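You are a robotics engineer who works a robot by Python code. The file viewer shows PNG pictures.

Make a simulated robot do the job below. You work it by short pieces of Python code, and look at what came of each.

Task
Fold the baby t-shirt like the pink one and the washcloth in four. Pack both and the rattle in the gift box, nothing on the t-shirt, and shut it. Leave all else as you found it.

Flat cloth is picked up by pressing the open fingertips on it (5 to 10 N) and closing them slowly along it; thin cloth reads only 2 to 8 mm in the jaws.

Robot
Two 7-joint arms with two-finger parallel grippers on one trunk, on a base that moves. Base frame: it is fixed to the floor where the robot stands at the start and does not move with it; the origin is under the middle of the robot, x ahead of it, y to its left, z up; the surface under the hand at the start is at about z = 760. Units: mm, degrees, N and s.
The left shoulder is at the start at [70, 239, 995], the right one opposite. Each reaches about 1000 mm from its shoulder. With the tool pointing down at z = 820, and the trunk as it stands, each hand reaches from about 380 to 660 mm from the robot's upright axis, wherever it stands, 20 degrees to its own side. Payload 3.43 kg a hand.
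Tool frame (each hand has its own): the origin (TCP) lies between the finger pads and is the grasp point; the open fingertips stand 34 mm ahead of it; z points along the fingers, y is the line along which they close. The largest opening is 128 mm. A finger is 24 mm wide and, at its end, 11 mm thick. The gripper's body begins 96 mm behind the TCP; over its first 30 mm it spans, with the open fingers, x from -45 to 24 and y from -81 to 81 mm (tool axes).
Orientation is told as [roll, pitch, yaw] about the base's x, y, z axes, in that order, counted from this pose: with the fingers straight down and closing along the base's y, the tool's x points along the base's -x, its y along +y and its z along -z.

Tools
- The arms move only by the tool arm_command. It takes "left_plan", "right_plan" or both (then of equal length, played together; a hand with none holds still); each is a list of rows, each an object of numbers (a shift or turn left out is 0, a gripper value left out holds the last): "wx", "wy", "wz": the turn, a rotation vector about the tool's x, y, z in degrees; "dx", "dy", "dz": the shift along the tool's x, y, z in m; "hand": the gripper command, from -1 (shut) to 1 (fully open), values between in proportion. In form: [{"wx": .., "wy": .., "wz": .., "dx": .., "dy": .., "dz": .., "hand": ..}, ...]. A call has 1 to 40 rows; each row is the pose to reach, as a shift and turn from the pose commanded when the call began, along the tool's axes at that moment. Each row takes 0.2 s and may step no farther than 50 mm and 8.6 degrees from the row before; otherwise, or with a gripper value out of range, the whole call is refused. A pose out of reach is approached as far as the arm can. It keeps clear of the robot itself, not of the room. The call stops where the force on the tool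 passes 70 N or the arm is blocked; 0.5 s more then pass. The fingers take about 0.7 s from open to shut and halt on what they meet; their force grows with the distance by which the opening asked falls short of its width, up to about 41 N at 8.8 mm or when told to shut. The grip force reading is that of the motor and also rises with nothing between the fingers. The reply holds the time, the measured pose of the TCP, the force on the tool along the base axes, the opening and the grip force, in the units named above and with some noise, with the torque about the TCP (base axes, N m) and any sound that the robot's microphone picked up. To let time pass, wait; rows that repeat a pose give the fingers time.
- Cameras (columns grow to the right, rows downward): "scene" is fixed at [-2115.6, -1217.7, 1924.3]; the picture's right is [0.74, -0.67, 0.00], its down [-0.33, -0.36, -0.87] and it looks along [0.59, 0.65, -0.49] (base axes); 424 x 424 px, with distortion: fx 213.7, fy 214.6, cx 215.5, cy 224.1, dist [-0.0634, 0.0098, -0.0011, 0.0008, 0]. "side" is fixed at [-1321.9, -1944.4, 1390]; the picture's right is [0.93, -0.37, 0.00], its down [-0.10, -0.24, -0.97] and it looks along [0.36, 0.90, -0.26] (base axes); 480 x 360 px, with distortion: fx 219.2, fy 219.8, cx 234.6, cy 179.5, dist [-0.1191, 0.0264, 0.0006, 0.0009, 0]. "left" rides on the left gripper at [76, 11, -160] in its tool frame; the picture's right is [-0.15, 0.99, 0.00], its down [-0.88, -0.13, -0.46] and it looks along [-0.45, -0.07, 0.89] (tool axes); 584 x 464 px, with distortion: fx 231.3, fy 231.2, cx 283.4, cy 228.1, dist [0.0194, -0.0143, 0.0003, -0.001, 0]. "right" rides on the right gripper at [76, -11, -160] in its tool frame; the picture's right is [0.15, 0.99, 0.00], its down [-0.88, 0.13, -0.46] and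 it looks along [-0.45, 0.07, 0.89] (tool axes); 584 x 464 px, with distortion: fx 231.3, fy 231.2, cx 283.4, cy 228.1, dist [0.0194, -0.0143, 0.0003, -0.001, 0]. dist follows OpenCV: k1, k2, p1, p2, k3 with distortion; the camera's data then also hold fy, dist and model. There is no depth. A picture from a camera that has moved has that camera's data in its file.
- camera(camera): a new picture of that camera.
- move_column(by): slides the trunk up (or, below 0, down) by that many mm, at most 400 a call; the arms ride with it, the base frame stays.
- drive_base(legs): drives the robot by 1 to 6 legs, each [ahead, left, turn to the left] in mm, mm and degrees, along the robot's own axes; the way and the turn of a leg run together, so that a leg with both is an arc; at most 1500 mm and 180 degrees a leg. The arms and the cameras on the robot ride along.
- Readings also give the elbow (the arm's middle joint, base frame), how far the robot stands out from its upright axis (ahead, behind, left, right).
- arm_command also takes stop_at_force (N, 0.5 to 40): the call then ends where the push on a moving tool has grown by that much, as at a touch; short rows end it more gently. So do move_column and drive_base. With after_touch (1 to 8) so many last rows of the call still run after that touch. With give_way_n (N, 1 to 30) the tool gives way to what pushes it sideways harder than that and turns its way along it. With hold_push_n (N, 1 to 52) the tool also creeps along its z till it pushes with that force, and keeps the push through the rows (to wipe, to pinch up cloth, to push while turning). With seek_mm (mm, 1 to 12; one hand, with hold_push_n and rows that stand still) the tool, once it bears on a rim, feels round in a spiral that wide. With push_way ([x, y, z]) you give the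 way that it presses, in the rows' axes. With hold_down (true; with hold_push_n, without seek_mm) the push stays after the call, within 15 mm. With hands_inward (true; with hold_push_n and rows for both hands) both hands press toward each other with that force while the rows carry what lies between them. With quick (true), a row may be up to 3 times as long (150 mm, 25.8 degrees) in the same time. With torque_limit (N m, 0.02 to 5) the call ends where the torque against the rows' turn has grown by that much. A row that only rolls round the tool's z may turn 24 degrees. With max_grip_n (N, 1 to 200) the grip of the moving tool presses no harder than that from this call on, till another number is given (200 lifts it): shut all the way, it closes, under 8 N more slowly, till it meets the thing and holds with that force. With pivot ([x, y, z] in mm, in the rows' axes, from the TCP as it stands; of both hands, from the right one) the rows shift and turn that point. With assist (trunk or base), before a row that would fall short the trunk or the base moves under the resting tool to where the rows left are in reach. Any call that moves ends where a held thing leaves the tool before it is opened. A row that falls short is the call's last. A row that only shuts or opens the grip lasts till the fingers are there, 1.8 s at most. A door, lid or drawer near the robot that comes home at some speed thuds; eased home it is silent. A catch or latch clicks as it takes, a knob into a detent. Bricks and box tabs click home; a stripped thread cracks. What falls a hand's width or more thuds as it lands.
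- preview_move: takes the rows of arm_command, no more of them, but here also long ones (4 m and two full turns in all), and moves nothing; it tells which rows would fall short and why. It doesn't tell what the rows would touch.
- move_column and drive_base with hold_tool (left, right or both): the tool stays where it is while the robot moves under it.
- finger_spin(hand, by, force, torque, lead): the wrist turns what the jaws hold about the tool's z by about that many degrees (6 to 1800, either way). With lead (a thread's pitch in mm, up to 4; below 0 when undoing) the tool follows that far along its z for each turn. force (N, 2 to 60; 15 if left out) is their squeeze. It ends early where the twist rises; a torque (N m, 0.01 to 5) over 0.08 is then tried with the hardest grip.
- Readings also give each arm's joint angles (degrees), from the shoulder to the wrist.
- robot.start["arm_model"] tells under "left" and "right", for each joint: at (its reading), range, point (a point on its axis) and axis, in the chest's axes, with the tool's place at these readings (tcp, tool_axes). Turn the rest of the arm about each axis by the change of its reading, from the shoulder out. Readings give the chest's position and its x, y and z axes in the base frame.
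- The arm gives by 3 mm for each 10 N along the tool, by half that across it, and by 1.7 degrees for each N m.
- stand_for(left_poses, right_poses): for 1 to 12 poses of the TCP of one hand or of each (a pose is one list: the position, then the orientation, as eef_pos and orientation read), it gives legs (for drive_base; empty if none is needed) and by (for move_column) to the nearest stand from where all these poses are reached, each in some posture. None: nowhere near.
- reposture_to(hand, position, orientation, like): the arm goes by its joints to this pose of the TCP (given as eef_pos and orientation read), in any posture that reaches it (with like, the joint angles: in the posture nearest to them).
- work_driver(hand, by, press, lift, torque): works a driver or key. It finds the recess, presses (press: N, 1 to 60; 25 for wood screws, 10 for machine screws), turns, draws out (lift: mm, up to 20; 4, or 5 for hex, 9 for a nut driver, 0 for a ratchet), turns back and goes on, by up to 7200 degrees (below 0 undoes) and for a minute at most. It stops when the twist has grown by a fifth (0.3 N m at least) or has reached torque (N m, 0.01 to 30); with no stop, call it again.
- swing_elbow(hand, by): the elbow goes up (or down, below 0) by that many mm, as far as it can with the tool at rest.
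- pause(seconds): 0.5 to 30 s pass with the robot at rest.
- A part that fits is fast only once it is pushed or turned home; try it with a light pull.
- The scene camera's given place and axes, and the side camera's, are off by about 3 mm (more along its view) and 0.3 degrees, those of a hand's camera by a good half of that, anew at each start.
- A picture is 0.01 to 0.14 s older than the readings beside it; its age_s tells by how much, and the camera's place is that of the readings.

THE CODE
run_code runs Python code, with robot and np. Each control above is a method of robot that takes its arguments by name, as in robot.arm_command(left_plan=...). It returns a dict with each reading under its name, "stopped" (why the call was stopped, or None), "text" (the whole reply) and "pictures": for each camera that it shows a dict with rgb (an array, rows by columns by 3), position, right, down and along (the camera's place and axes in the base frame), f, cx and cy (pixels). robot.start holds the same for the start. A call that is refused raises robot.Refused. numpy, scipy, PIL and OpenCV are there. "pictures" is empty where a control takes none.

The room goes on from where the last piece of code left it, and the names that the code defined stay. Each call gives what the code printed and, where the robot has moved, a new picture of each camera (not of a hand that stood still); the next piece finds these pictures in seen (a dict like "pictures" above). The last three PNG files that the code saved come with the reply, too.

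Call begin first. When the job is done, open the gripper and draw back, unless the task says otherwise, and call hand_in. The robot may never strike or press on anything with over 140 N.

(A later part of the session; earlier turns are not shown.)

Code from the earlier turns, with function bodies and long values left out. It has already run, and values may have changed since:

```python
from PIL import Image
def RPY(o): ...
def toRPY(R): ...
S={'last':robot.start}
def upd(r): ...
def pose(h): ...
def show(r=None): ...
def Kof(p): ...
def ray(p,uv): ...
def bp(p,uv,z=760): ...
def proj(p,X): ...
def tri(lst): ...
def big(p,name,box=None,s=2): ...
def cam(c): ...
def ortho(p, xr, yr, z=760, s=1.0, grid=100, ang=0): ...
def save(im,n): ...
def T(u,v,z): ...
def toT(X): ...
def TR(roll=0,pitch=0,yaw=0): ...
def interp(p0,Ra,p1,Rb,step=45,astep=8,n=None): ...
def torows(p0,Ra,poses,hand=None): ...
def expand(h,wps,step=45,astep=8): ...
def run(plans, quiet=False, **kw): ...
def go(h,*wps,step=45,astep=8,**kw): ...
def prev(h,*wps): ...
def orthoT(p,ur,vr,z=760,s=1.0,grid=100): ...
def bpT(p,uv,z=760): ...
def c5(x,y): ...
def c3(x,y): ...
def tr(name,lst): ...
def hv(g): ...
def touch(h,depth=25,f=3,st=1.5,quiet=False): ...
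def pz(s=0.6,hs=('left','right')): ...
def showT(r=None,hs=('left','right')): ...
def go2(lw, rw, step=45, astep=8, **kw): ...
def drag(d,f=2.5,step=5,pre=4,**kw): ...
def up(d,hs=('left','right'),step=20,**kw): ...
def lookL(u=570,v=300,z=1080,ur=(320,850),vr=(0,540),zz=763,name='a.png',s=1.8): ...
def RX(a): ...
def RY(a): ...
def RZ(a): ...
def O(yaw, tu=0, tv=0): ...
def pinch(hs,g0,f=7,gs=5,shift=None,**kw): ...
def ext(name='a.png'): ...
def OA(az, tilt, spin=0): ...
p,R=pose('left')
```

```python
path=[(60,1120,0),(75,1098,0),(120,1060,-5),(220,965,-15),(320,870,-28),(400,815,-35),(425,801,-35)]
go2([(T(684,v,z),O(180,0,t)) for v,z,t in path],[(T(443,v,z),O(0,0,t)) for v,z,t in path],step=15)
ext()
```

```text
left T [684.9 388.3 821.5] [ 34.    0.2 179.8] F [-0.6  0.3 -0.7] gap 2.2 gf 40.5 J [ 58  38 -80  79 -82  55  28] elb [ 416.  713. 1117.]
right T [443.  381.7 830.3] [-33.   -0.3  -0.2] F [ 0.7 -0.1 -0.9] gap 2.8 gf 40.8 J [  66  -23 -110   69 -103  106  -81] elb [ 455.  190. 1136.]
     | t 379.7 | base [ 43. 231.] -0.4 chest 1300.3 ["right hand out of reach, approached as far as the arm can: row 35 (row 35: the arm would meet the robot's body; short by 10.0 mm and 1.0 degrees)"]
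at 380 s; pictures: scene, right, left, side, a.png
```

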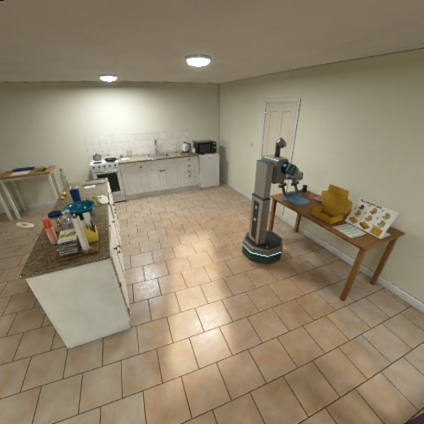

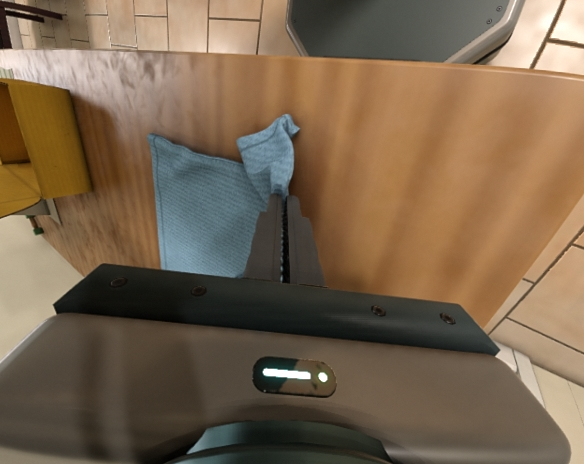

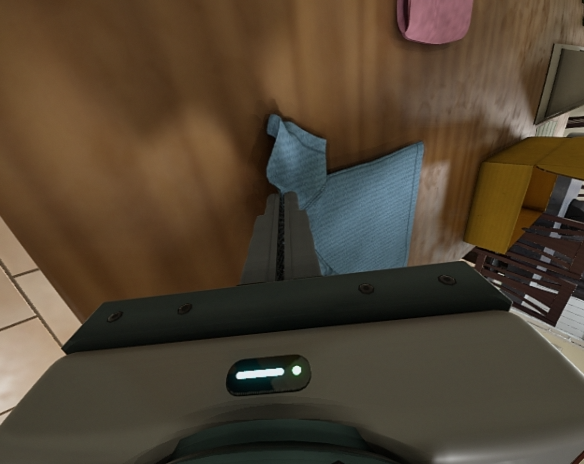

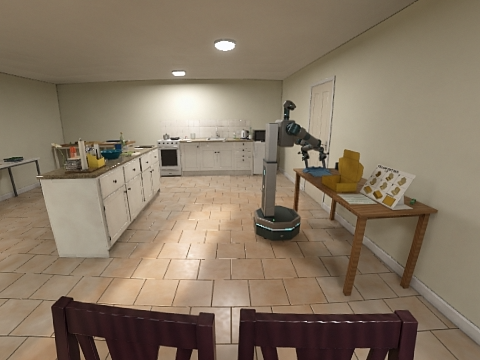

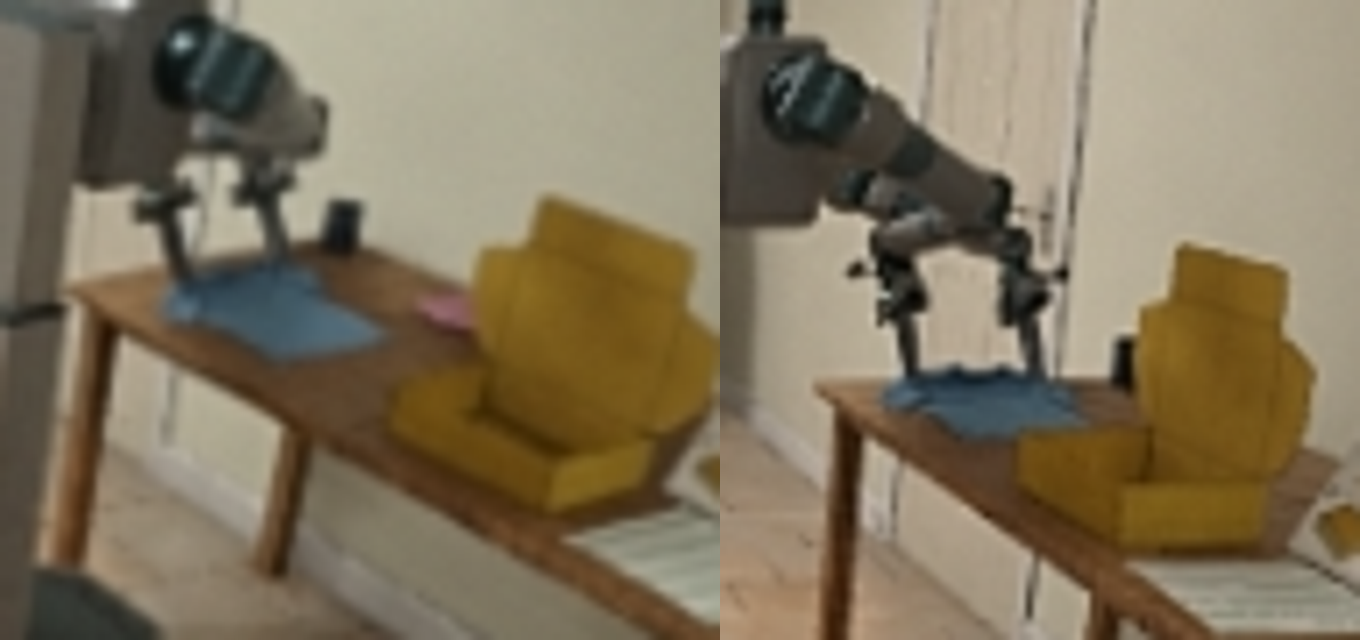

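```python
r=upd(robot.drive_base(legs=[[0,70,0]],hold_tool='both')); showT()
go2([(T(684,410,812),O(180,0,-35)),(T(684,428,802),None)],[(T(443,410,812),O(0,0,-35)),(T(443,428,802),None)],step=8)
pl={}
for h in ('left','right'):
    p,R=pose(h)
    pl[h]=[(p+T(0,0,g*0.29),R,hv(g)) for g in (10,20,30)]+[(p+T(0,10*k,9+2*k),R,hv(30)) for k in range(1,6)]+[(p+T(0,55,50),R,hv(30))]
run(pl)
go2([(T(660,480,950),O(150))],[(T(460,400,950),O(0))],quiet=True)
go('right',(T(480,60,1000),O(-90)),quiet=True)
pL=lookL(v=340)
```

```text
left T [685.6 387.2 822.4] [ 34.    0.2 179.8] F [-0.2 -1.6 -0.4] gap 2.2 gf 41.4 J [ 59  32 -82  79 -87  53  36] elb [ 440.  740. 1110.]
right T [443.  380.1 830.6] [-33.5  -0.1  -0.2] F [-0.3 -0.4 -0.1] gap 2.8 gf 40.7 J [  67  -14 -110   83 -104  107  -76] elb [ 482.  192. 1128.]
     | t 381.9 | base [ 42. 302.] -0.4 chest 1300.1 
left T [682.9 427.2 801.5] [ 35.1   0.3 179.7] F [-0.4 -0.   0.6] gap 2.2 gf 40.9 J [ 56  35 -80  77 -83  53  28] elb [ 427.  760. 1103.]
right T [443.3 428.5 800.2] [-34.7   0.    0.2] F [0.4 0.4 0.2] gap 2.8 gf 41.3 J [  65  -22 -115   68 -102  103  -82] elb [ 454.  248. 1130.]
     | t 384.0 | base [ 42. 302.] -0.4 chest 1301.1 
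left T [683.6 447.6 815.2] [  35.2   -0.1 -179.9] F [ 0.4 -0.5  0.3] gap 30.3 gf 0.0 J [ 57  37 -79  78 -82  54  28] elb [ 420.  774. 1110.]
right T [444.7 440.7 813.2] [-34.7   0.2   0.1] F [ 0.2 -0.   0. ] gap 29.8 gf 0.0 J [  64  -23 -112   67 -104  106  -83] elb [ 451.  256. 1127.]
     | t 385.7 | base [ 42. 302.] -0.4 chest 1301.5 ["right hand out of reach, approached as far as the arm can: row 5 (row 5: the arm would meet the robot's body; short by 8.0 mm and 0.0 degrees)"]
at 394 s; pictures: scene, right, left, side, a.png
```

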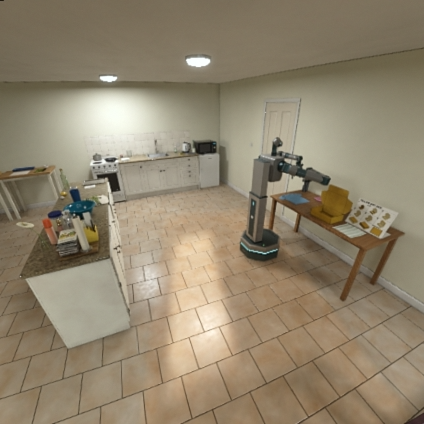

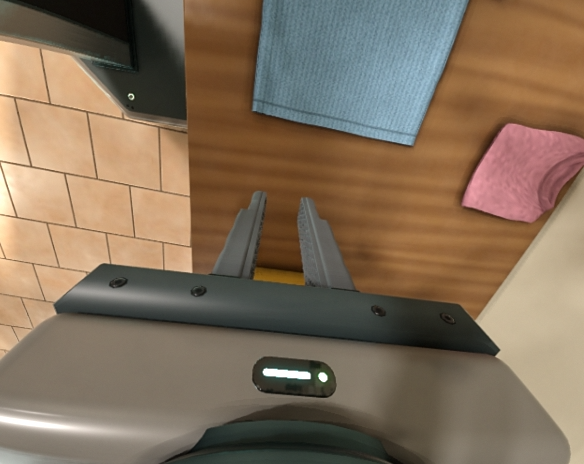

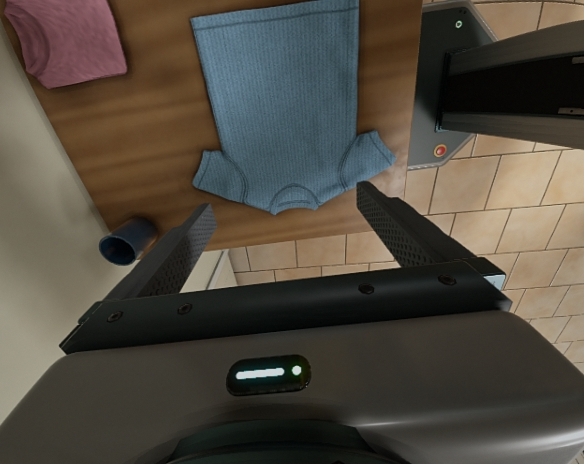

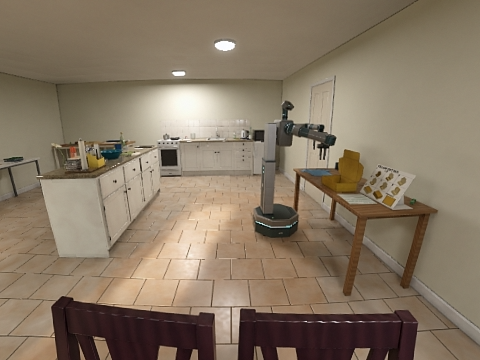

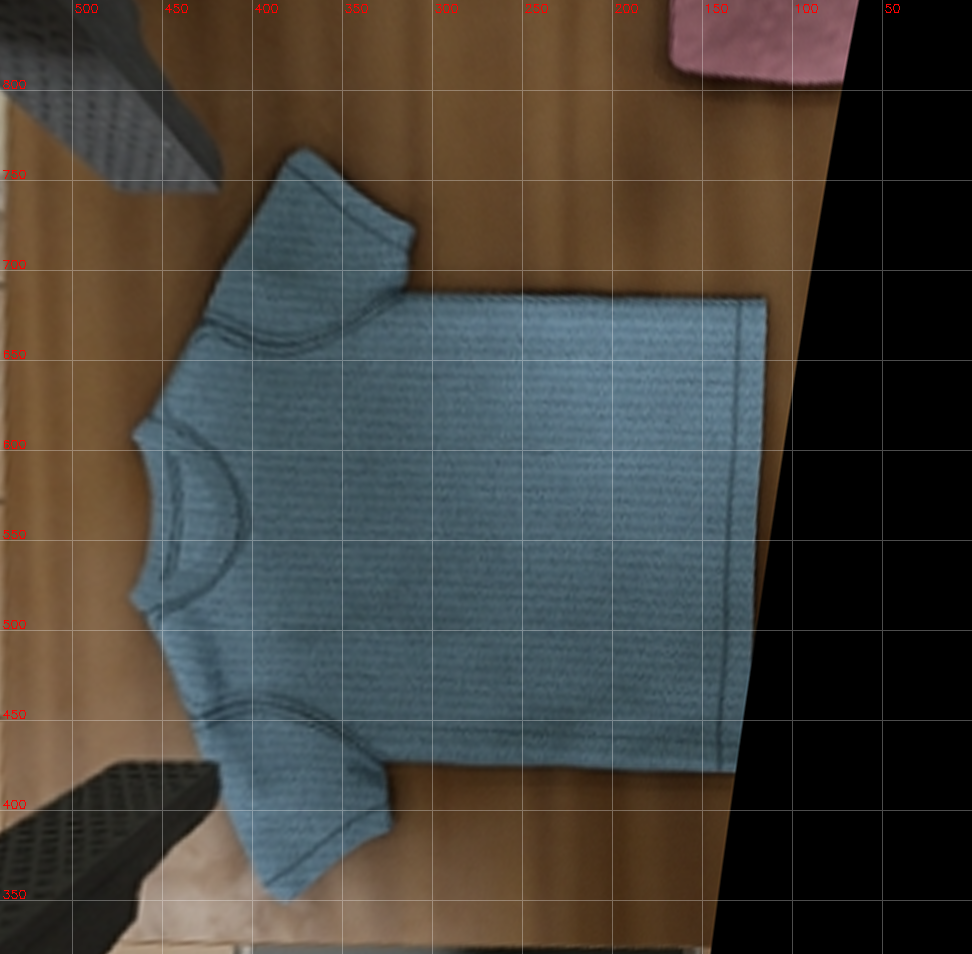

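```python
def tcp(tip,R): return np.array(tip,float)-34*R[:,2]
go2([(T(760,370,880),O(90),hv(34)),(T(760,370,812),None)],[(T(678,130,880),O(-90),hv(32)),(T(678,130,812),None)])
touch('left',22); touch('right',22)
```

```text
left T [762.1 375.  810.2] [ 0.3 -0.2 90.5] F [-0.2 -0.2 -1.5] gap 34.1 gf 0.0 J [  71   11  -95   55 -101   72  -43] elb [ 514.  584. 1162.]
right T [678.1 128.9 811.6] [  0.1  -0.3 -90. ] F [ 0.4  1.2 -0.4] gap 31.9 gf 0.1 J [  63   29  -85   83 -113   79  -36] elb [ 459. -118. 1126.]
     | t 397.3 | base [ 42. 302.] -0.4 chest 1301.0 
left T [762.2 373.7 796.5] [ 0.3 -0.3 90.5] F [0.8 0.9 2. ] gap 34.1 gf 0.0 J [  70    9  -95   52 -101   71  -44] elb [ 513.  577. 1152.]
    stopped in row 13 (left hand): the force on the tool changed by as much as was asked; the commanded pose now l | t 400.5 | base [ 42. 302.] -0.4 chest 1300.9 
right T [678.9 129.9 796.4] [  0.   -0.3 -90. ] F [0.7 0.5 2.6] gap 31.7 gf 0.5 J [  62   28  -85   81 -114   78  -36] elb [ 458. -115. 1118.]
    stopped in row 13 (right hand): the force on the tool changed by as much as was asked; the commanded pose now  | t 403.6 | base [ 42. 302.] -0.4 chest 1301.0
at 404 s; pictures: scene, right, left, side
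```

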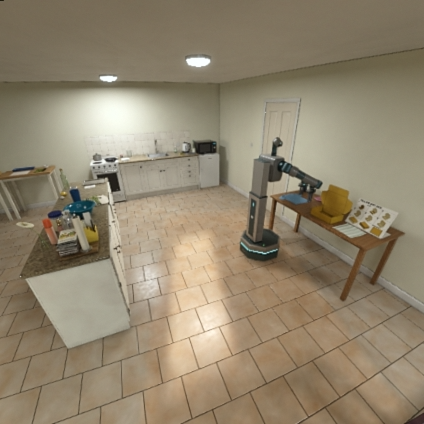

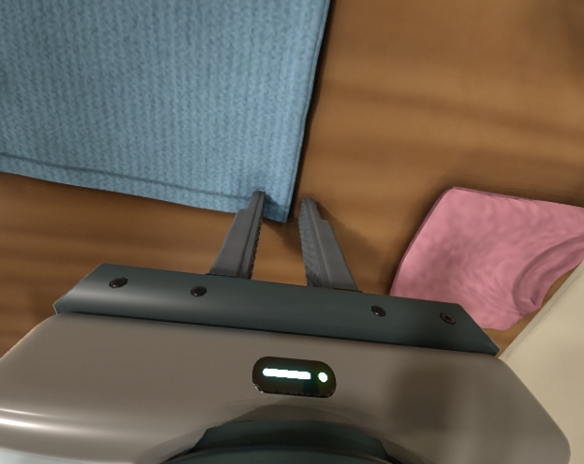

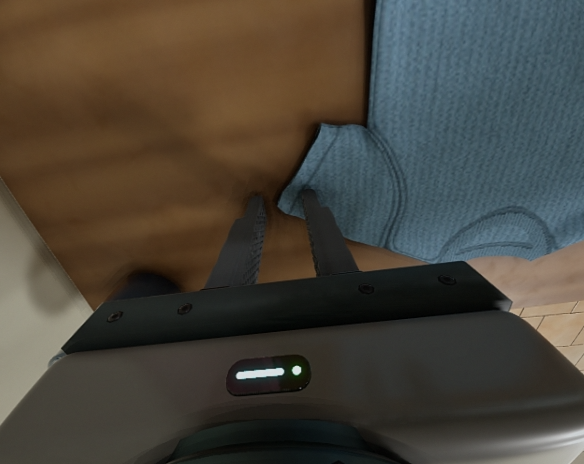

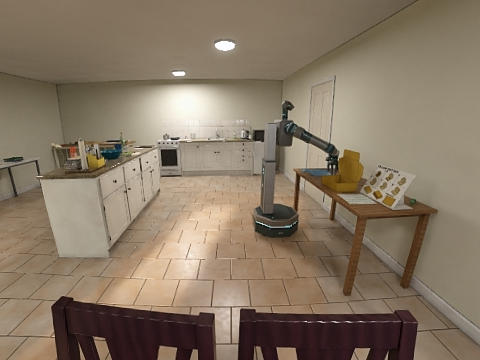

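```python
pinch(['left','right'],32,shift={'left':T(-14,0,0),'right':T(-13,0,0)})
def zoom2(name='a.png',box=(190,80,390,260),s=3.3):
    a=cam('left')['rgb'];b=cam('right')['rgb']
    im=np.hstack([x[box[1]:box[3],box[0]:box[2]] for x in (a,b)])
    Image.fromarray(im).resize((int(im.shape[1]*s),int(im.shape[0]*s)),Image.BICUBIC).save(name)
zoom2()
```

```text
left T [747.9 374.6 795.8] [ 0.4  0.  90.5] F [1.4 0.1 7. ] gap 2.1 gf 41.2 J [  70   11  -96   56 -102   71  -41] elb [ 513.  589. 1153.]
right T [667.3 131.6 795.8] [  0.1  -0.4 -89.8] F [ 1.5 -0.1  8.2] gap 2.4 gf 40.9 J [  62   29  -85   84 -114   78  -34] elb [ 454. -119. 1116.]
     | t 407.2 | base [ 42. 302.] -0.4 chest 1299.5
at 407 s; pictures: scene, right, left, side, a.png
```

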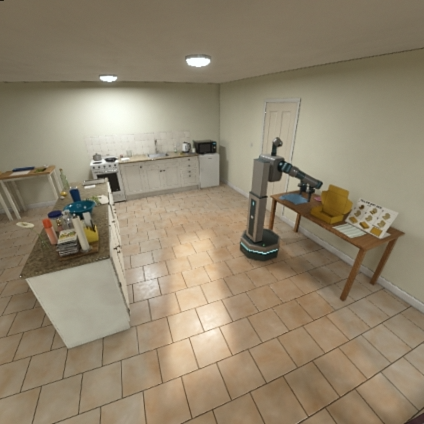

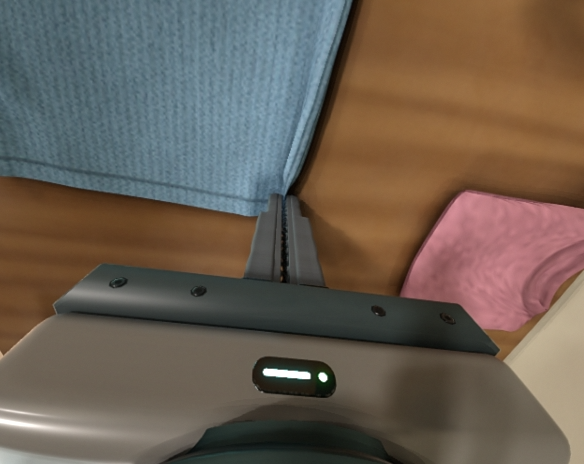

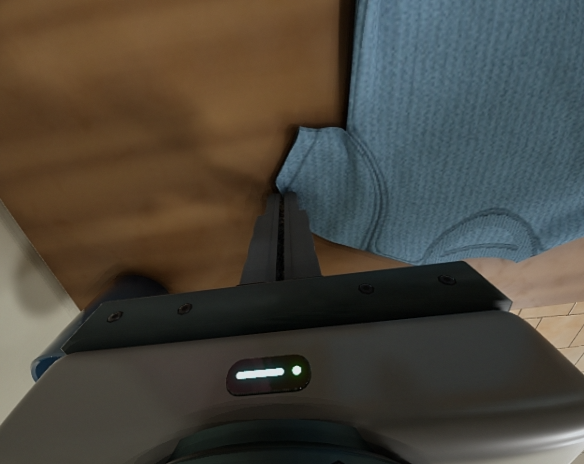

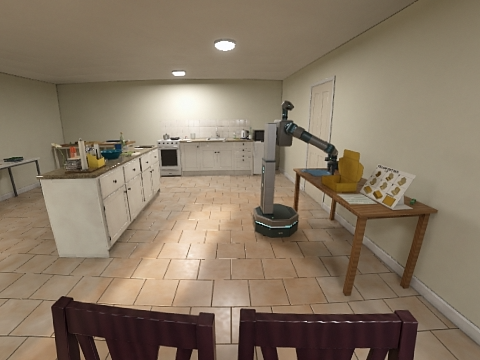

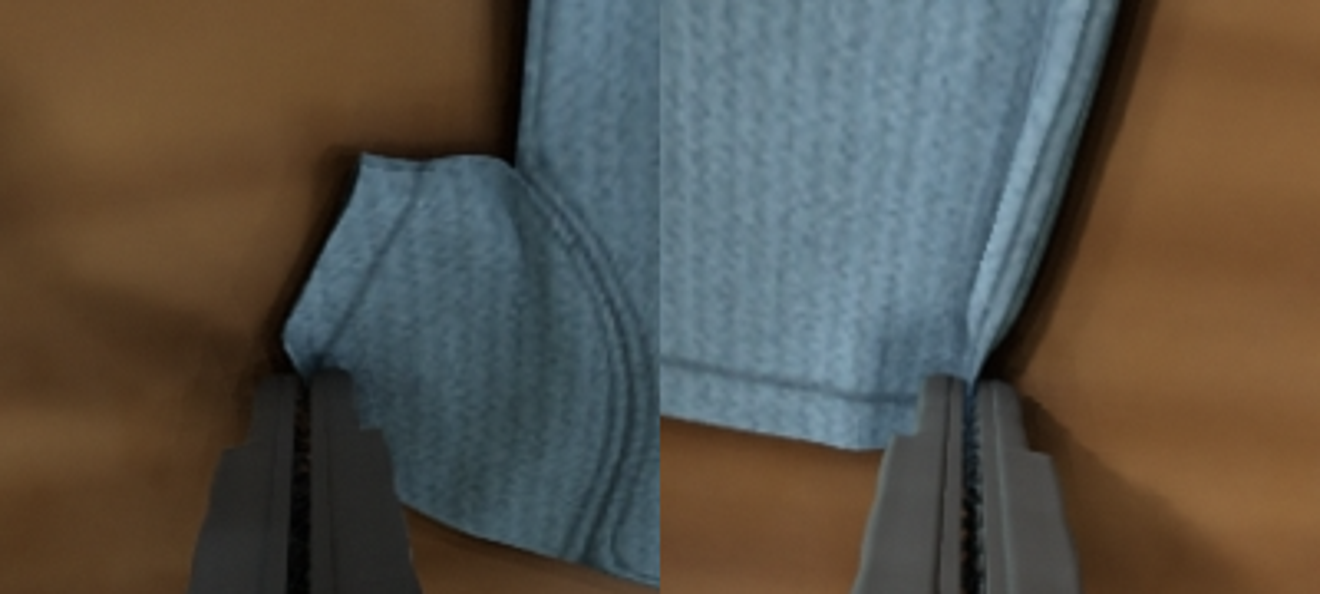

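```python
def arc(u0,u1,v,h,z1,yaw,tilt,ths,z0=762,v1=None):
    # fingertip on a half ellipse from u0 to u1; the fingers end tilted back toward the fold
    out=[]; c=(u0+u1)/2; a=(u0-u1)/2; v1=v if v1 is None else v1
    for th in ths:
        t=np.radians(th); f=th/180
        R=O(yaw,tu=np.sign(a)*tilt*min(1,f*1.3))
        tip=T(c+a*np.cos(t),v+(v1-v)*f,z0+(z1-z0)*f+h*np.sin(t))
        out.append((tcp(tip,R),R,-1))
    return out
def prevp(plans):
    r=robot.preview_move(**{h+'_plan':torows(*pose(h),v) for h,v in plans.items()}); print(r['text'])
A=lambda ths:{'left':arc(748,520,373,98,776,90,30,ths),'right':arc(666,590,131,40,775,-90,30,ths)}
prevp(A(np.arange(6,181,6)))
run(A(np.arange(6,103,6)))
ext()
```

```text
every row is in reach
left T [596.9 372.8 894.5] [-21.8  -0.4  90. ] F [-0.3  0.1  1.1] gap 2.1 gf 40.8 J [  75   27 -102  116 -134   82    7] elb [ 494.  703. 1189.]
right T [605.7 129.2 836.7] [ 22.    0.1 -90. ] F [-0.4 -0.1 -0.2] gap 2.4 gf 41.3 J [  57   40  -88  115 -143   79  -11] elb [ 403. -185. 1110.]
     | t 411.1 | base [ 42. 302.] -0.4 chest 1299.1
at 411 s; pictures: scene, right, left, side, a.png
```

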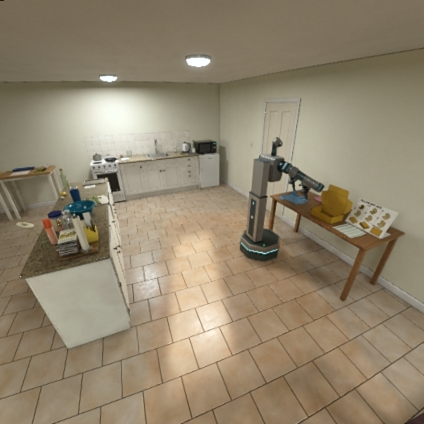

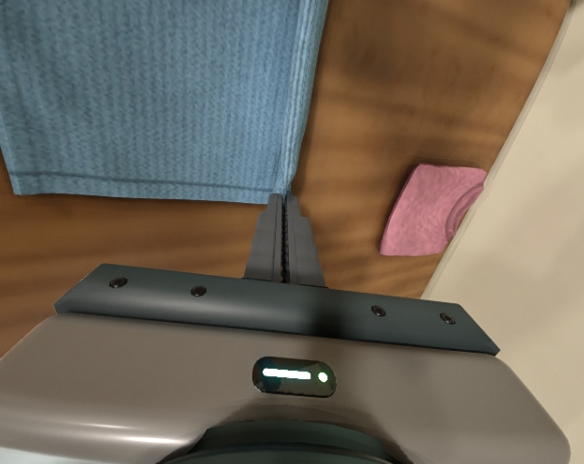

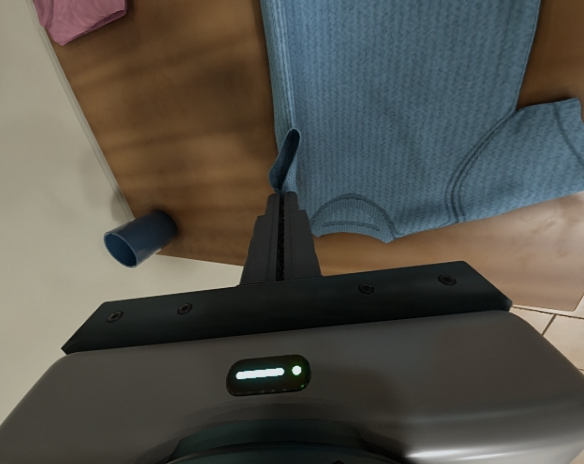

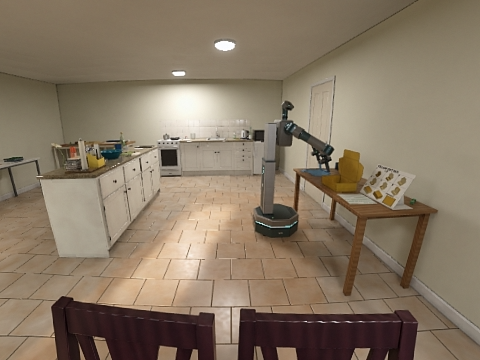

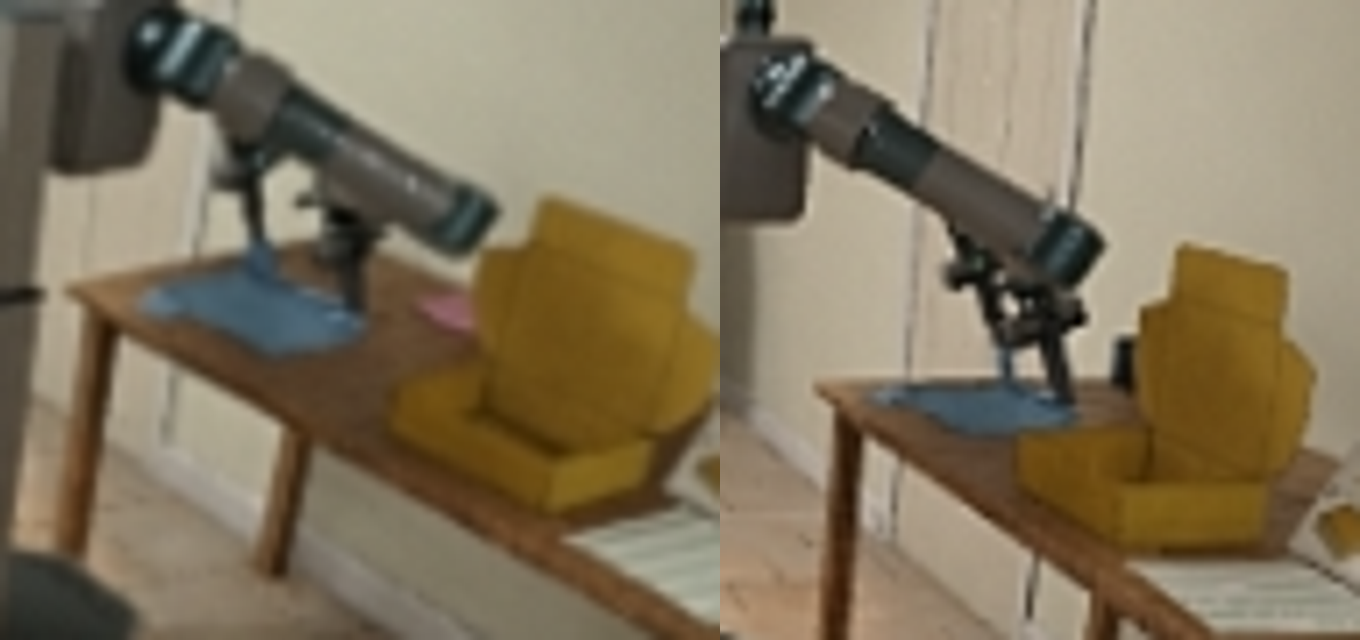

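```python
run(A(np.arange(108,181,6)))
def both(ur=(320,850),vr=(0,540),zz=765,name='a.png',s=1.4):
    a=orthoT(cam('left'),ur,vr,z=zz,s=s,grid=50);b=orthoT(cam('right'),ur,vr,z=zz,s=s,grid=50)
    save(np.hstack([a,b]),name)
both((400,720),(80,500),s=1.7)
```

```text
left T [504.9 371.7 803.5] [-30.3   0.2  89.9] F [-1.2 -0.2  0. ] gap 2.1 gf 40.9 J [  61   25 -112  123 -160   89   21] elb [ 459.  691. 1096.]
right T [572.4 131.4 804.2] [ 30.1   0.  -90. ] F [ 0.2 -1.3  0.2] gap 2.4 gf 41.0 J [  50   40  -91  118 -160   79   -4] elb [ 377. -192. 1076.]
     | t 414.7 | base [ 42. 302.] -0.4 chest 1301.1
at 415 s; pictures: scene, right, left, side, a.png
```

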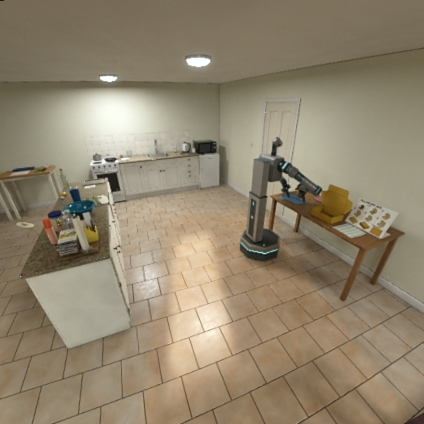

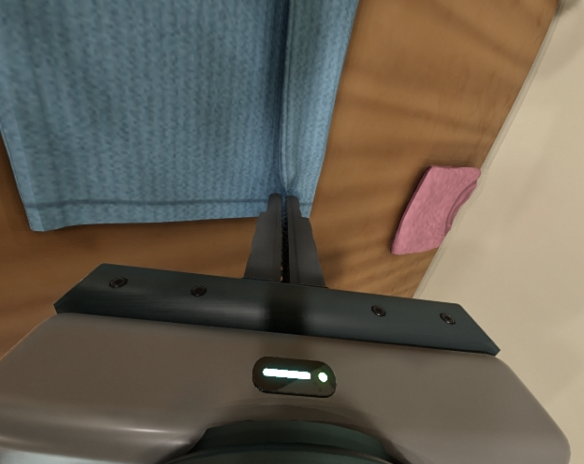

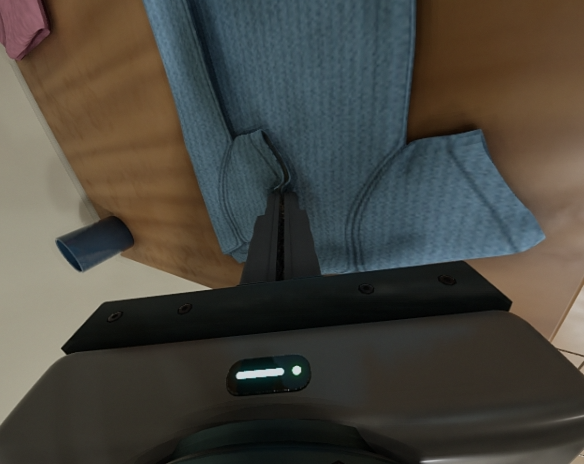

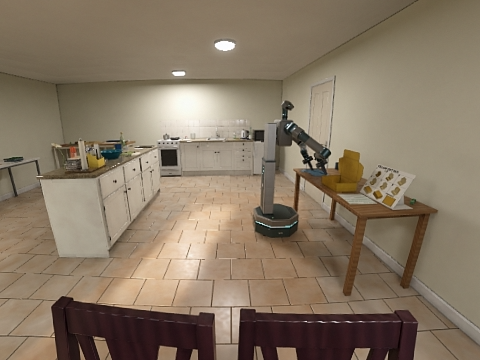

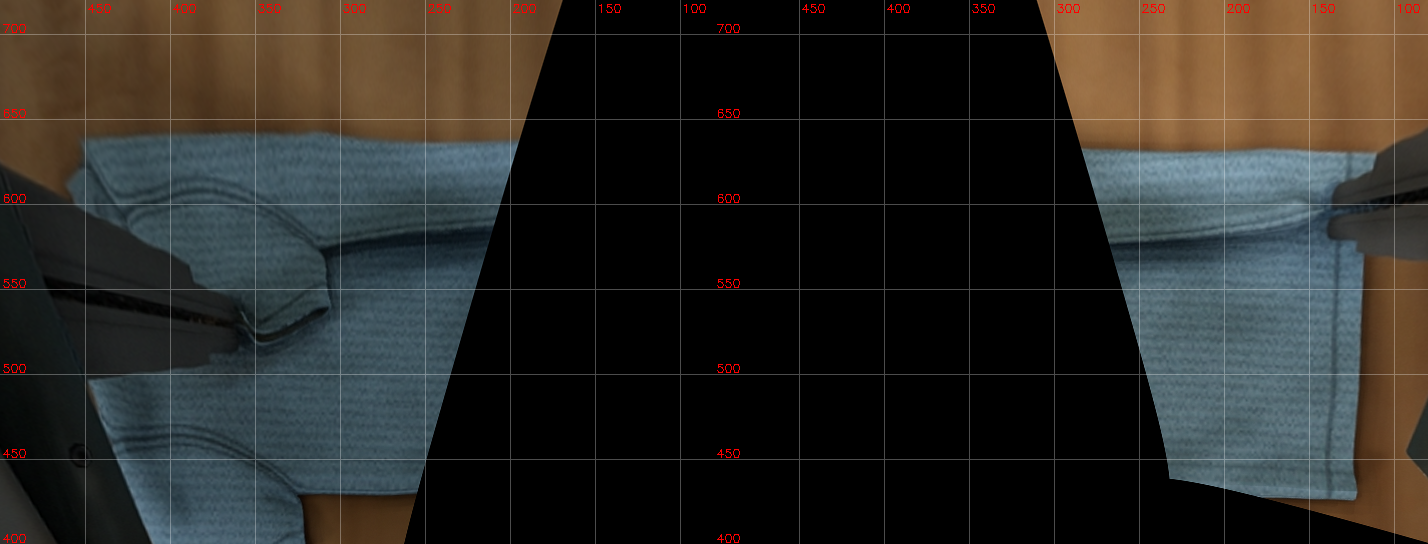

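```python
def release(hs,d,g=26,n=5,rise=40):
    # open, with the lower finger kept at its height, and slide off along d
    pl={}
    for h in hs:
        p,R=pose(h); k=abs(R[2,1])/2
        pl[h]=[(p+[0,0,x*k],R,hv(x)) for x in (g/3,2*g/3,g)]+[(p+d*i/n+[0,0,g*k+1.0*i],R,hv(g)) for i in range(1,n+1)]+[(p+d*1.2+[0,0,g*k+rise/2],R,hv(g)),(p+d*1.2+[0,0,g*k+rise],R,hv(g))]
    return run(pl)
go2([(pose('left')[0]+T(-5,0,0),)],[(pose('right')[0]+T(-1,0,0),)],quiet=True)
release(['left','right'],T(-20,0,0))
go2([(T(540,400,950),O(90))],[(T(520,80,980),O(-90))],quiet=True)
pL=lookL(v=340,zz=766)
```

```text
left T [474.8 371.8 849.8] [-30.4   0.3  89.9] F [ 0.8  0.6 -0.3] gap 26.2 gf 0.1 J [  63   24 -111  132 -158   97   24] elb [ 467.  684. 1106.]
right T [547.7 130.8 851.9] [ 29.8   0.1 -90. ] F [ 0.3 -0.   0.1] gap 25.8 gf 0.0 J [  52   42  -90  128 -158   86   -2] elb [ 378. -201. 1090.]
     | t 418.2 | base [ 42. 302.] -0.4 chest 1299.4
at 421 s; pictures: scene, right, left, side, a.png
```

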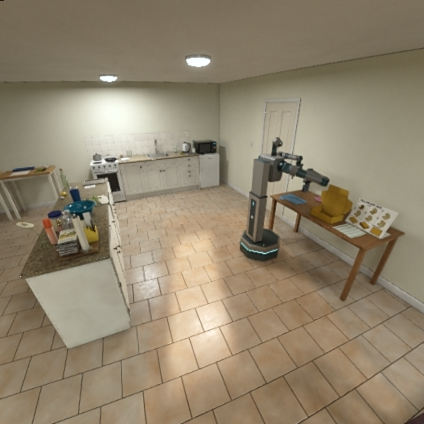

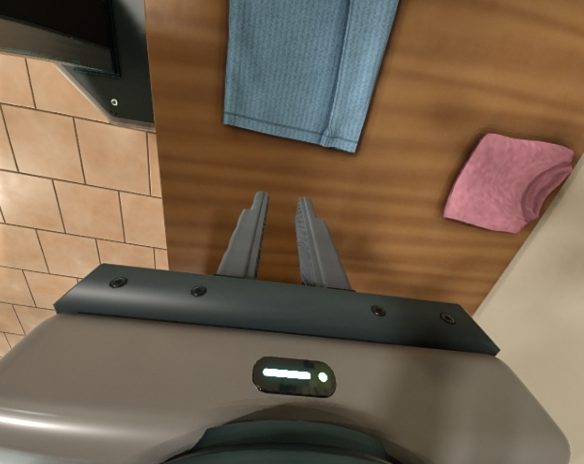

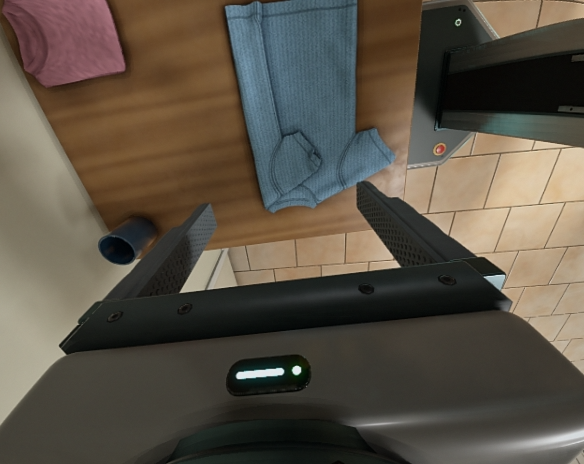

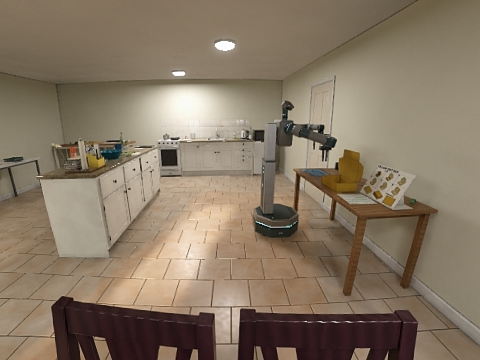

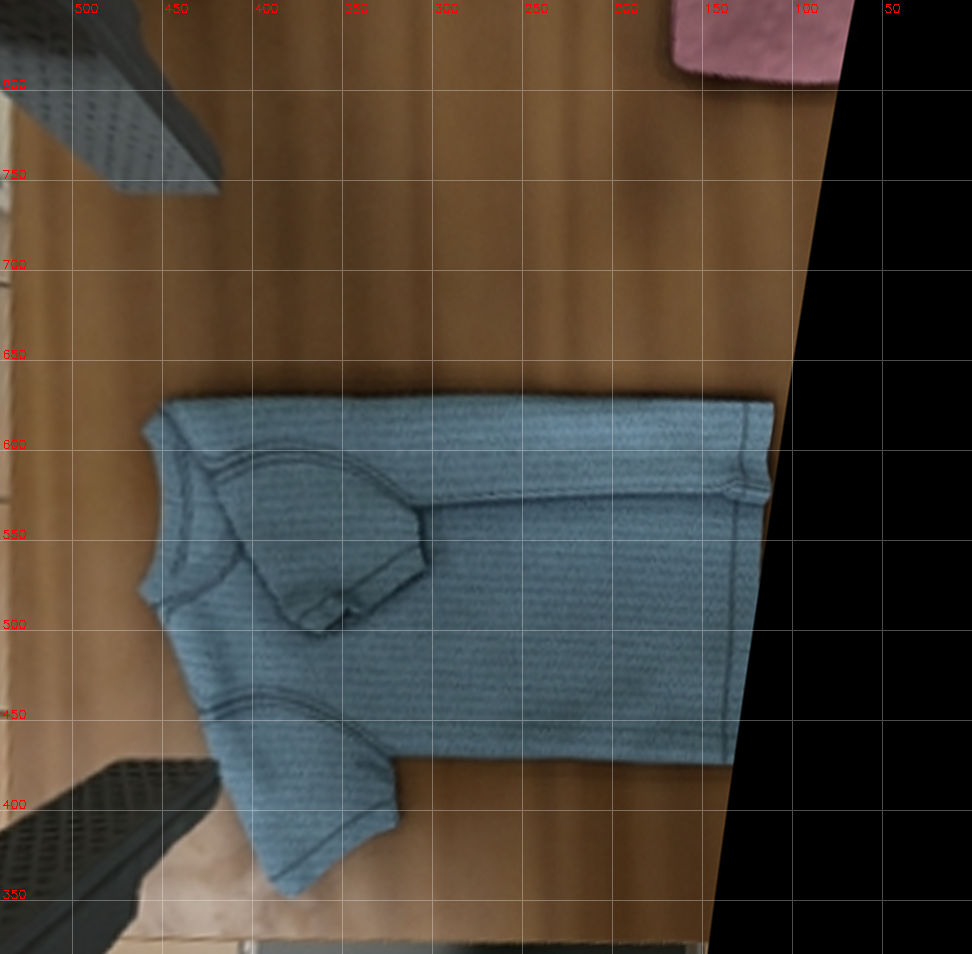

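```python
go2([(T(359,377,880),O(90),hv(34)),(T(359,377,812),None)],[(T(431,138,880),O(-90),hv(32)),(T(431,138,812),None)])
touch('left',22); touch('right',22)
zoom2()
```

```text
left T [356.9 377.5 813. ] [ 0.   0.2 89.9] F [-0.3  0.3 -0.7] gap 34.0 gf 0.1 J [  62   26 -110  131 -131   85   23] elb [ 460.  699. 1100.]
right T [430.2 138.5 811. ] [  0.   -0.3 -90.2] F [ 0.2  0.9 -0.9] gap 32.0 gf 0.0 J [  52   41  -90  126 -128   88   -3] elb [ 380. -194. 1086.]
     | t 423.6 | base [ 42. 302.] -0.4 chest 1301.4 
left T [357.8 378.4 797.2] [ 0.   0.2 89.9] F [-0.9  0.3  1.4] gap 34.0 gf 0.2 J [  60   26 -111  130 -132   84   22] elb [ 456.  697. 1093.]
    stopped in row 14 (left hand): the force on the tool changed by as much as was asked; the commanded pose now l | t 426.9 | base [ 42. 302.] -0.4 chest 1301.4 
right T [429.4 137.7 798.1] [  0.1  -0.3 -90.2] F [0.9 0.3 0.8] gap 32.0 gf 0.0 J [  51   40  -91  125 -130   86   -4] elb [ 377. -193. 1080.]
    stopped in row 14 (right hand): the force on the tool changed by as much as was asked; the commanded pose now  | t 430.2 | base [ 42. 302.] -0.4 chest 1301.4
at 430 s; pictures: scene, right, left, side, a.png
```

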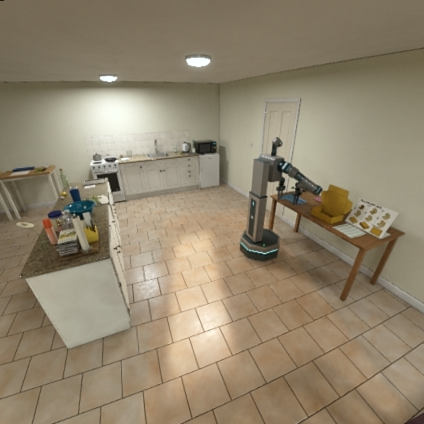

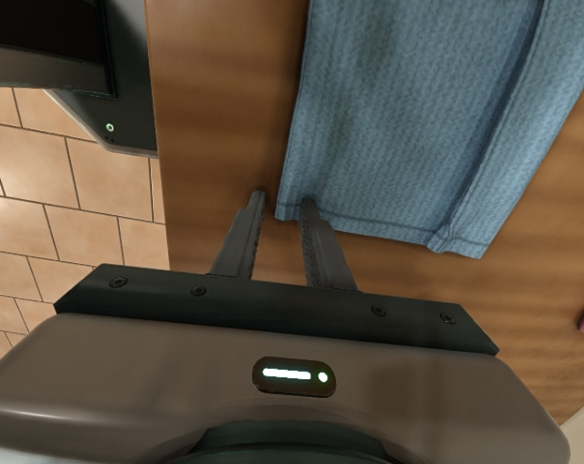

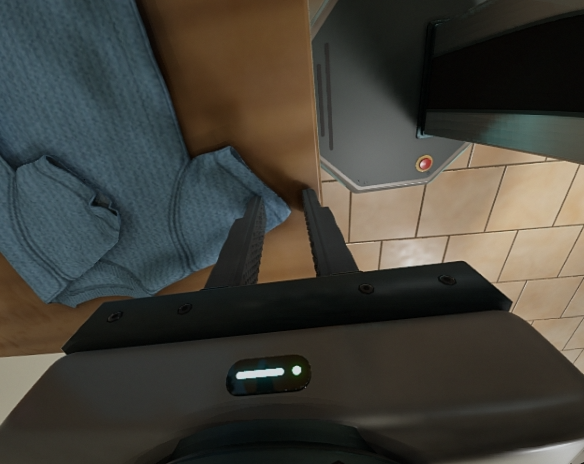

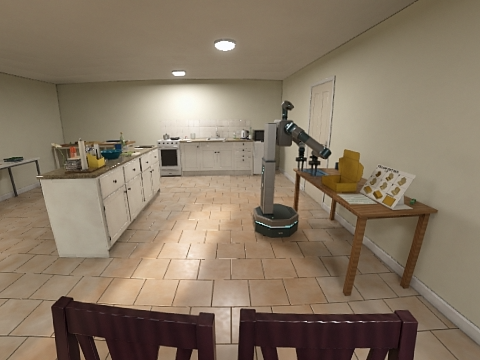

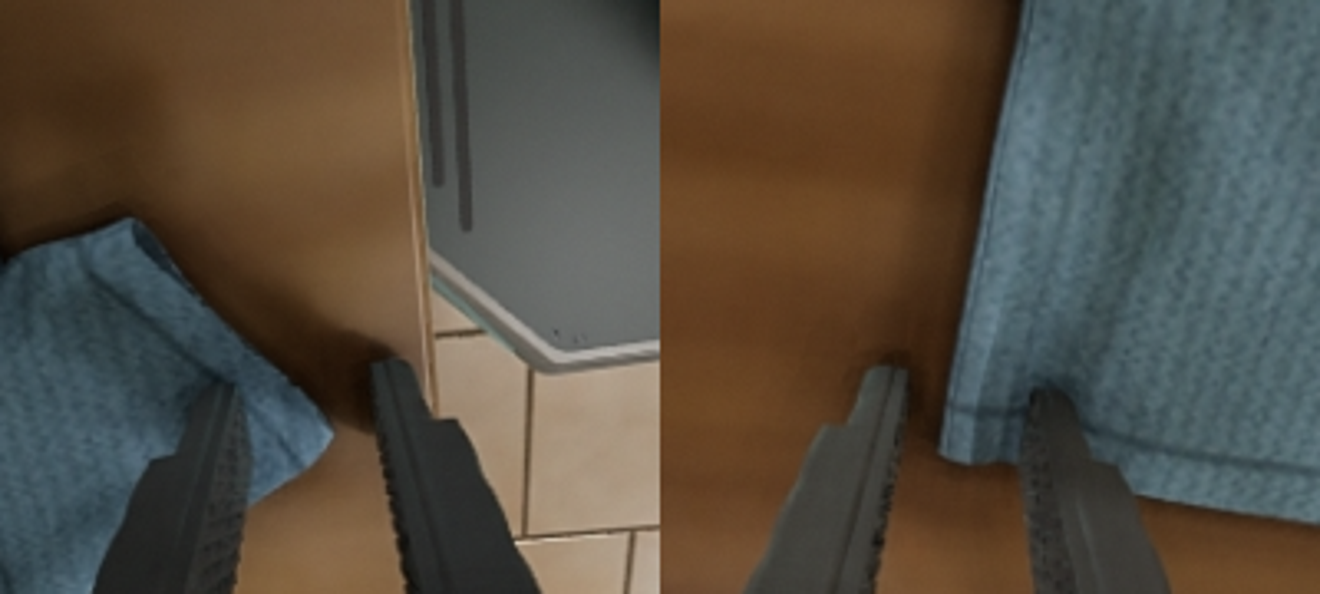

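```python
pinch(['left','right'],32,shift={'left':T(15,0,0),'right':T(15,0,0)})
zoom2()
gl=S['last']['left_finger_gap'];gr=S['last']['right_finger_gap']
ul=toT(pose('left')[0])[0];ur=toT(pose('right')[0])[0]
A=lambda ths:{'left':arc(ul,2*490-ul-4,378,98,780,90,30,ths),'right':arc(ur,2*486-ur,138,40,775,-90,30,ths)}
prevp(A(np.arange(6,181,6)))
```

```text
left T [372.6 377.6 795.1] [ 0.   0.2 89.9] F [-1.8  0.4  6.8] gap 1.9 gf 40.7 J [  61   26 -110  128 -131   82   19] elb [ 455.  699. 1101.]
right T [443.7 136.9 796.6] [  0.    0.  -90.1] F [-1.9 -0.5  6.8] gap 2.6 gf 41.1 J [  51   40  -90  122 -129   85   -6] elb [ 379. -192. 1082.]
     | t 433.8 | base [ 42. 302.] -0.4 chest 1300.4 
every row is in reach
at 434 s; pictures: scene, right, left, side, a.png
```

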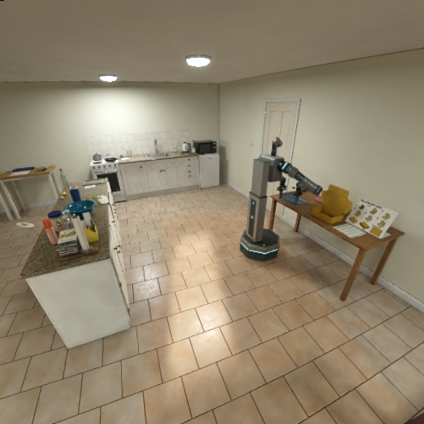

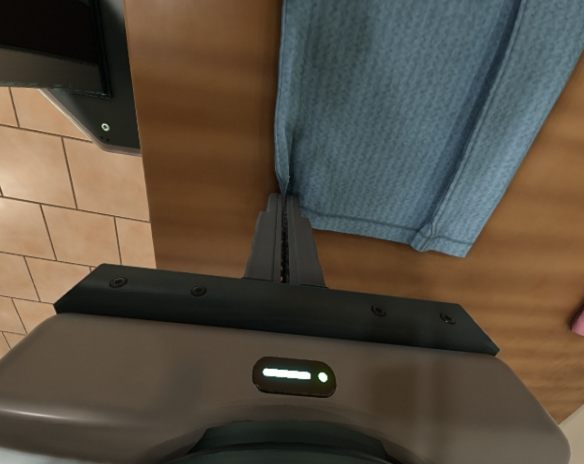

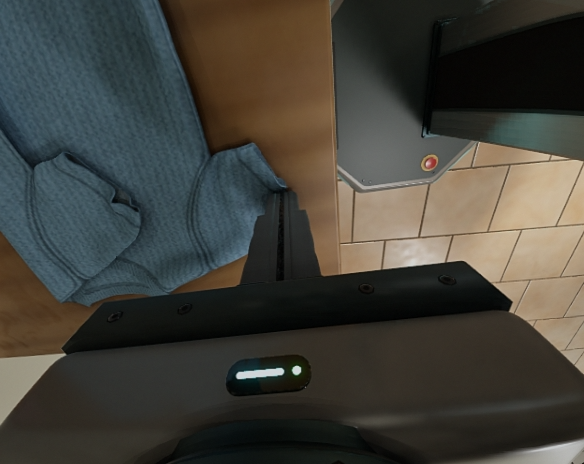

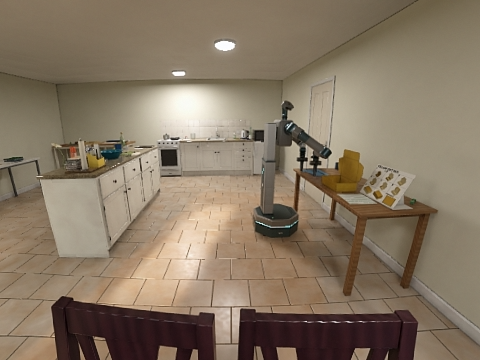

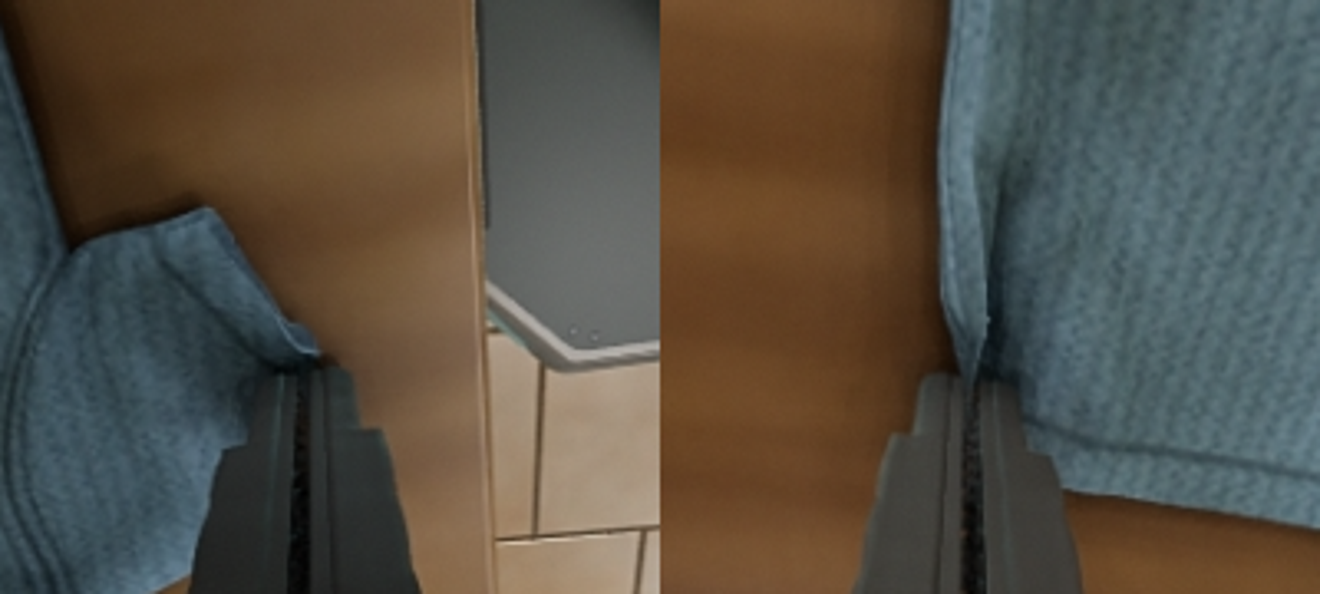

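```python
run(A(np.arange(6,181,6)))
both((400,720),(80,500),s=1.7,zz=769)
```

```text
left T [621.4 378.8 808.1] [30.1  0.  90.2] F [ 1.1  0.2 -1.3] gap 1.9 gf 41.4 J [ 68  12 -96  58 -81  90 -44] elb [ 509.  594. 1140.]
right T [547.4 137.6 801.2] [-29.6  -0.4 -90. ] F [-0.2 -0.4  0.8] gap 2.6 gf 41.3 J [ 59  28 -84  81 -92  95 -36] elb [ 449. -111. 1101.]
     | t 440.4 | base [ 42. 302.] -0.4 chest 1298.3
at 440 s; pictures: scene, right, left, side, a.png
```

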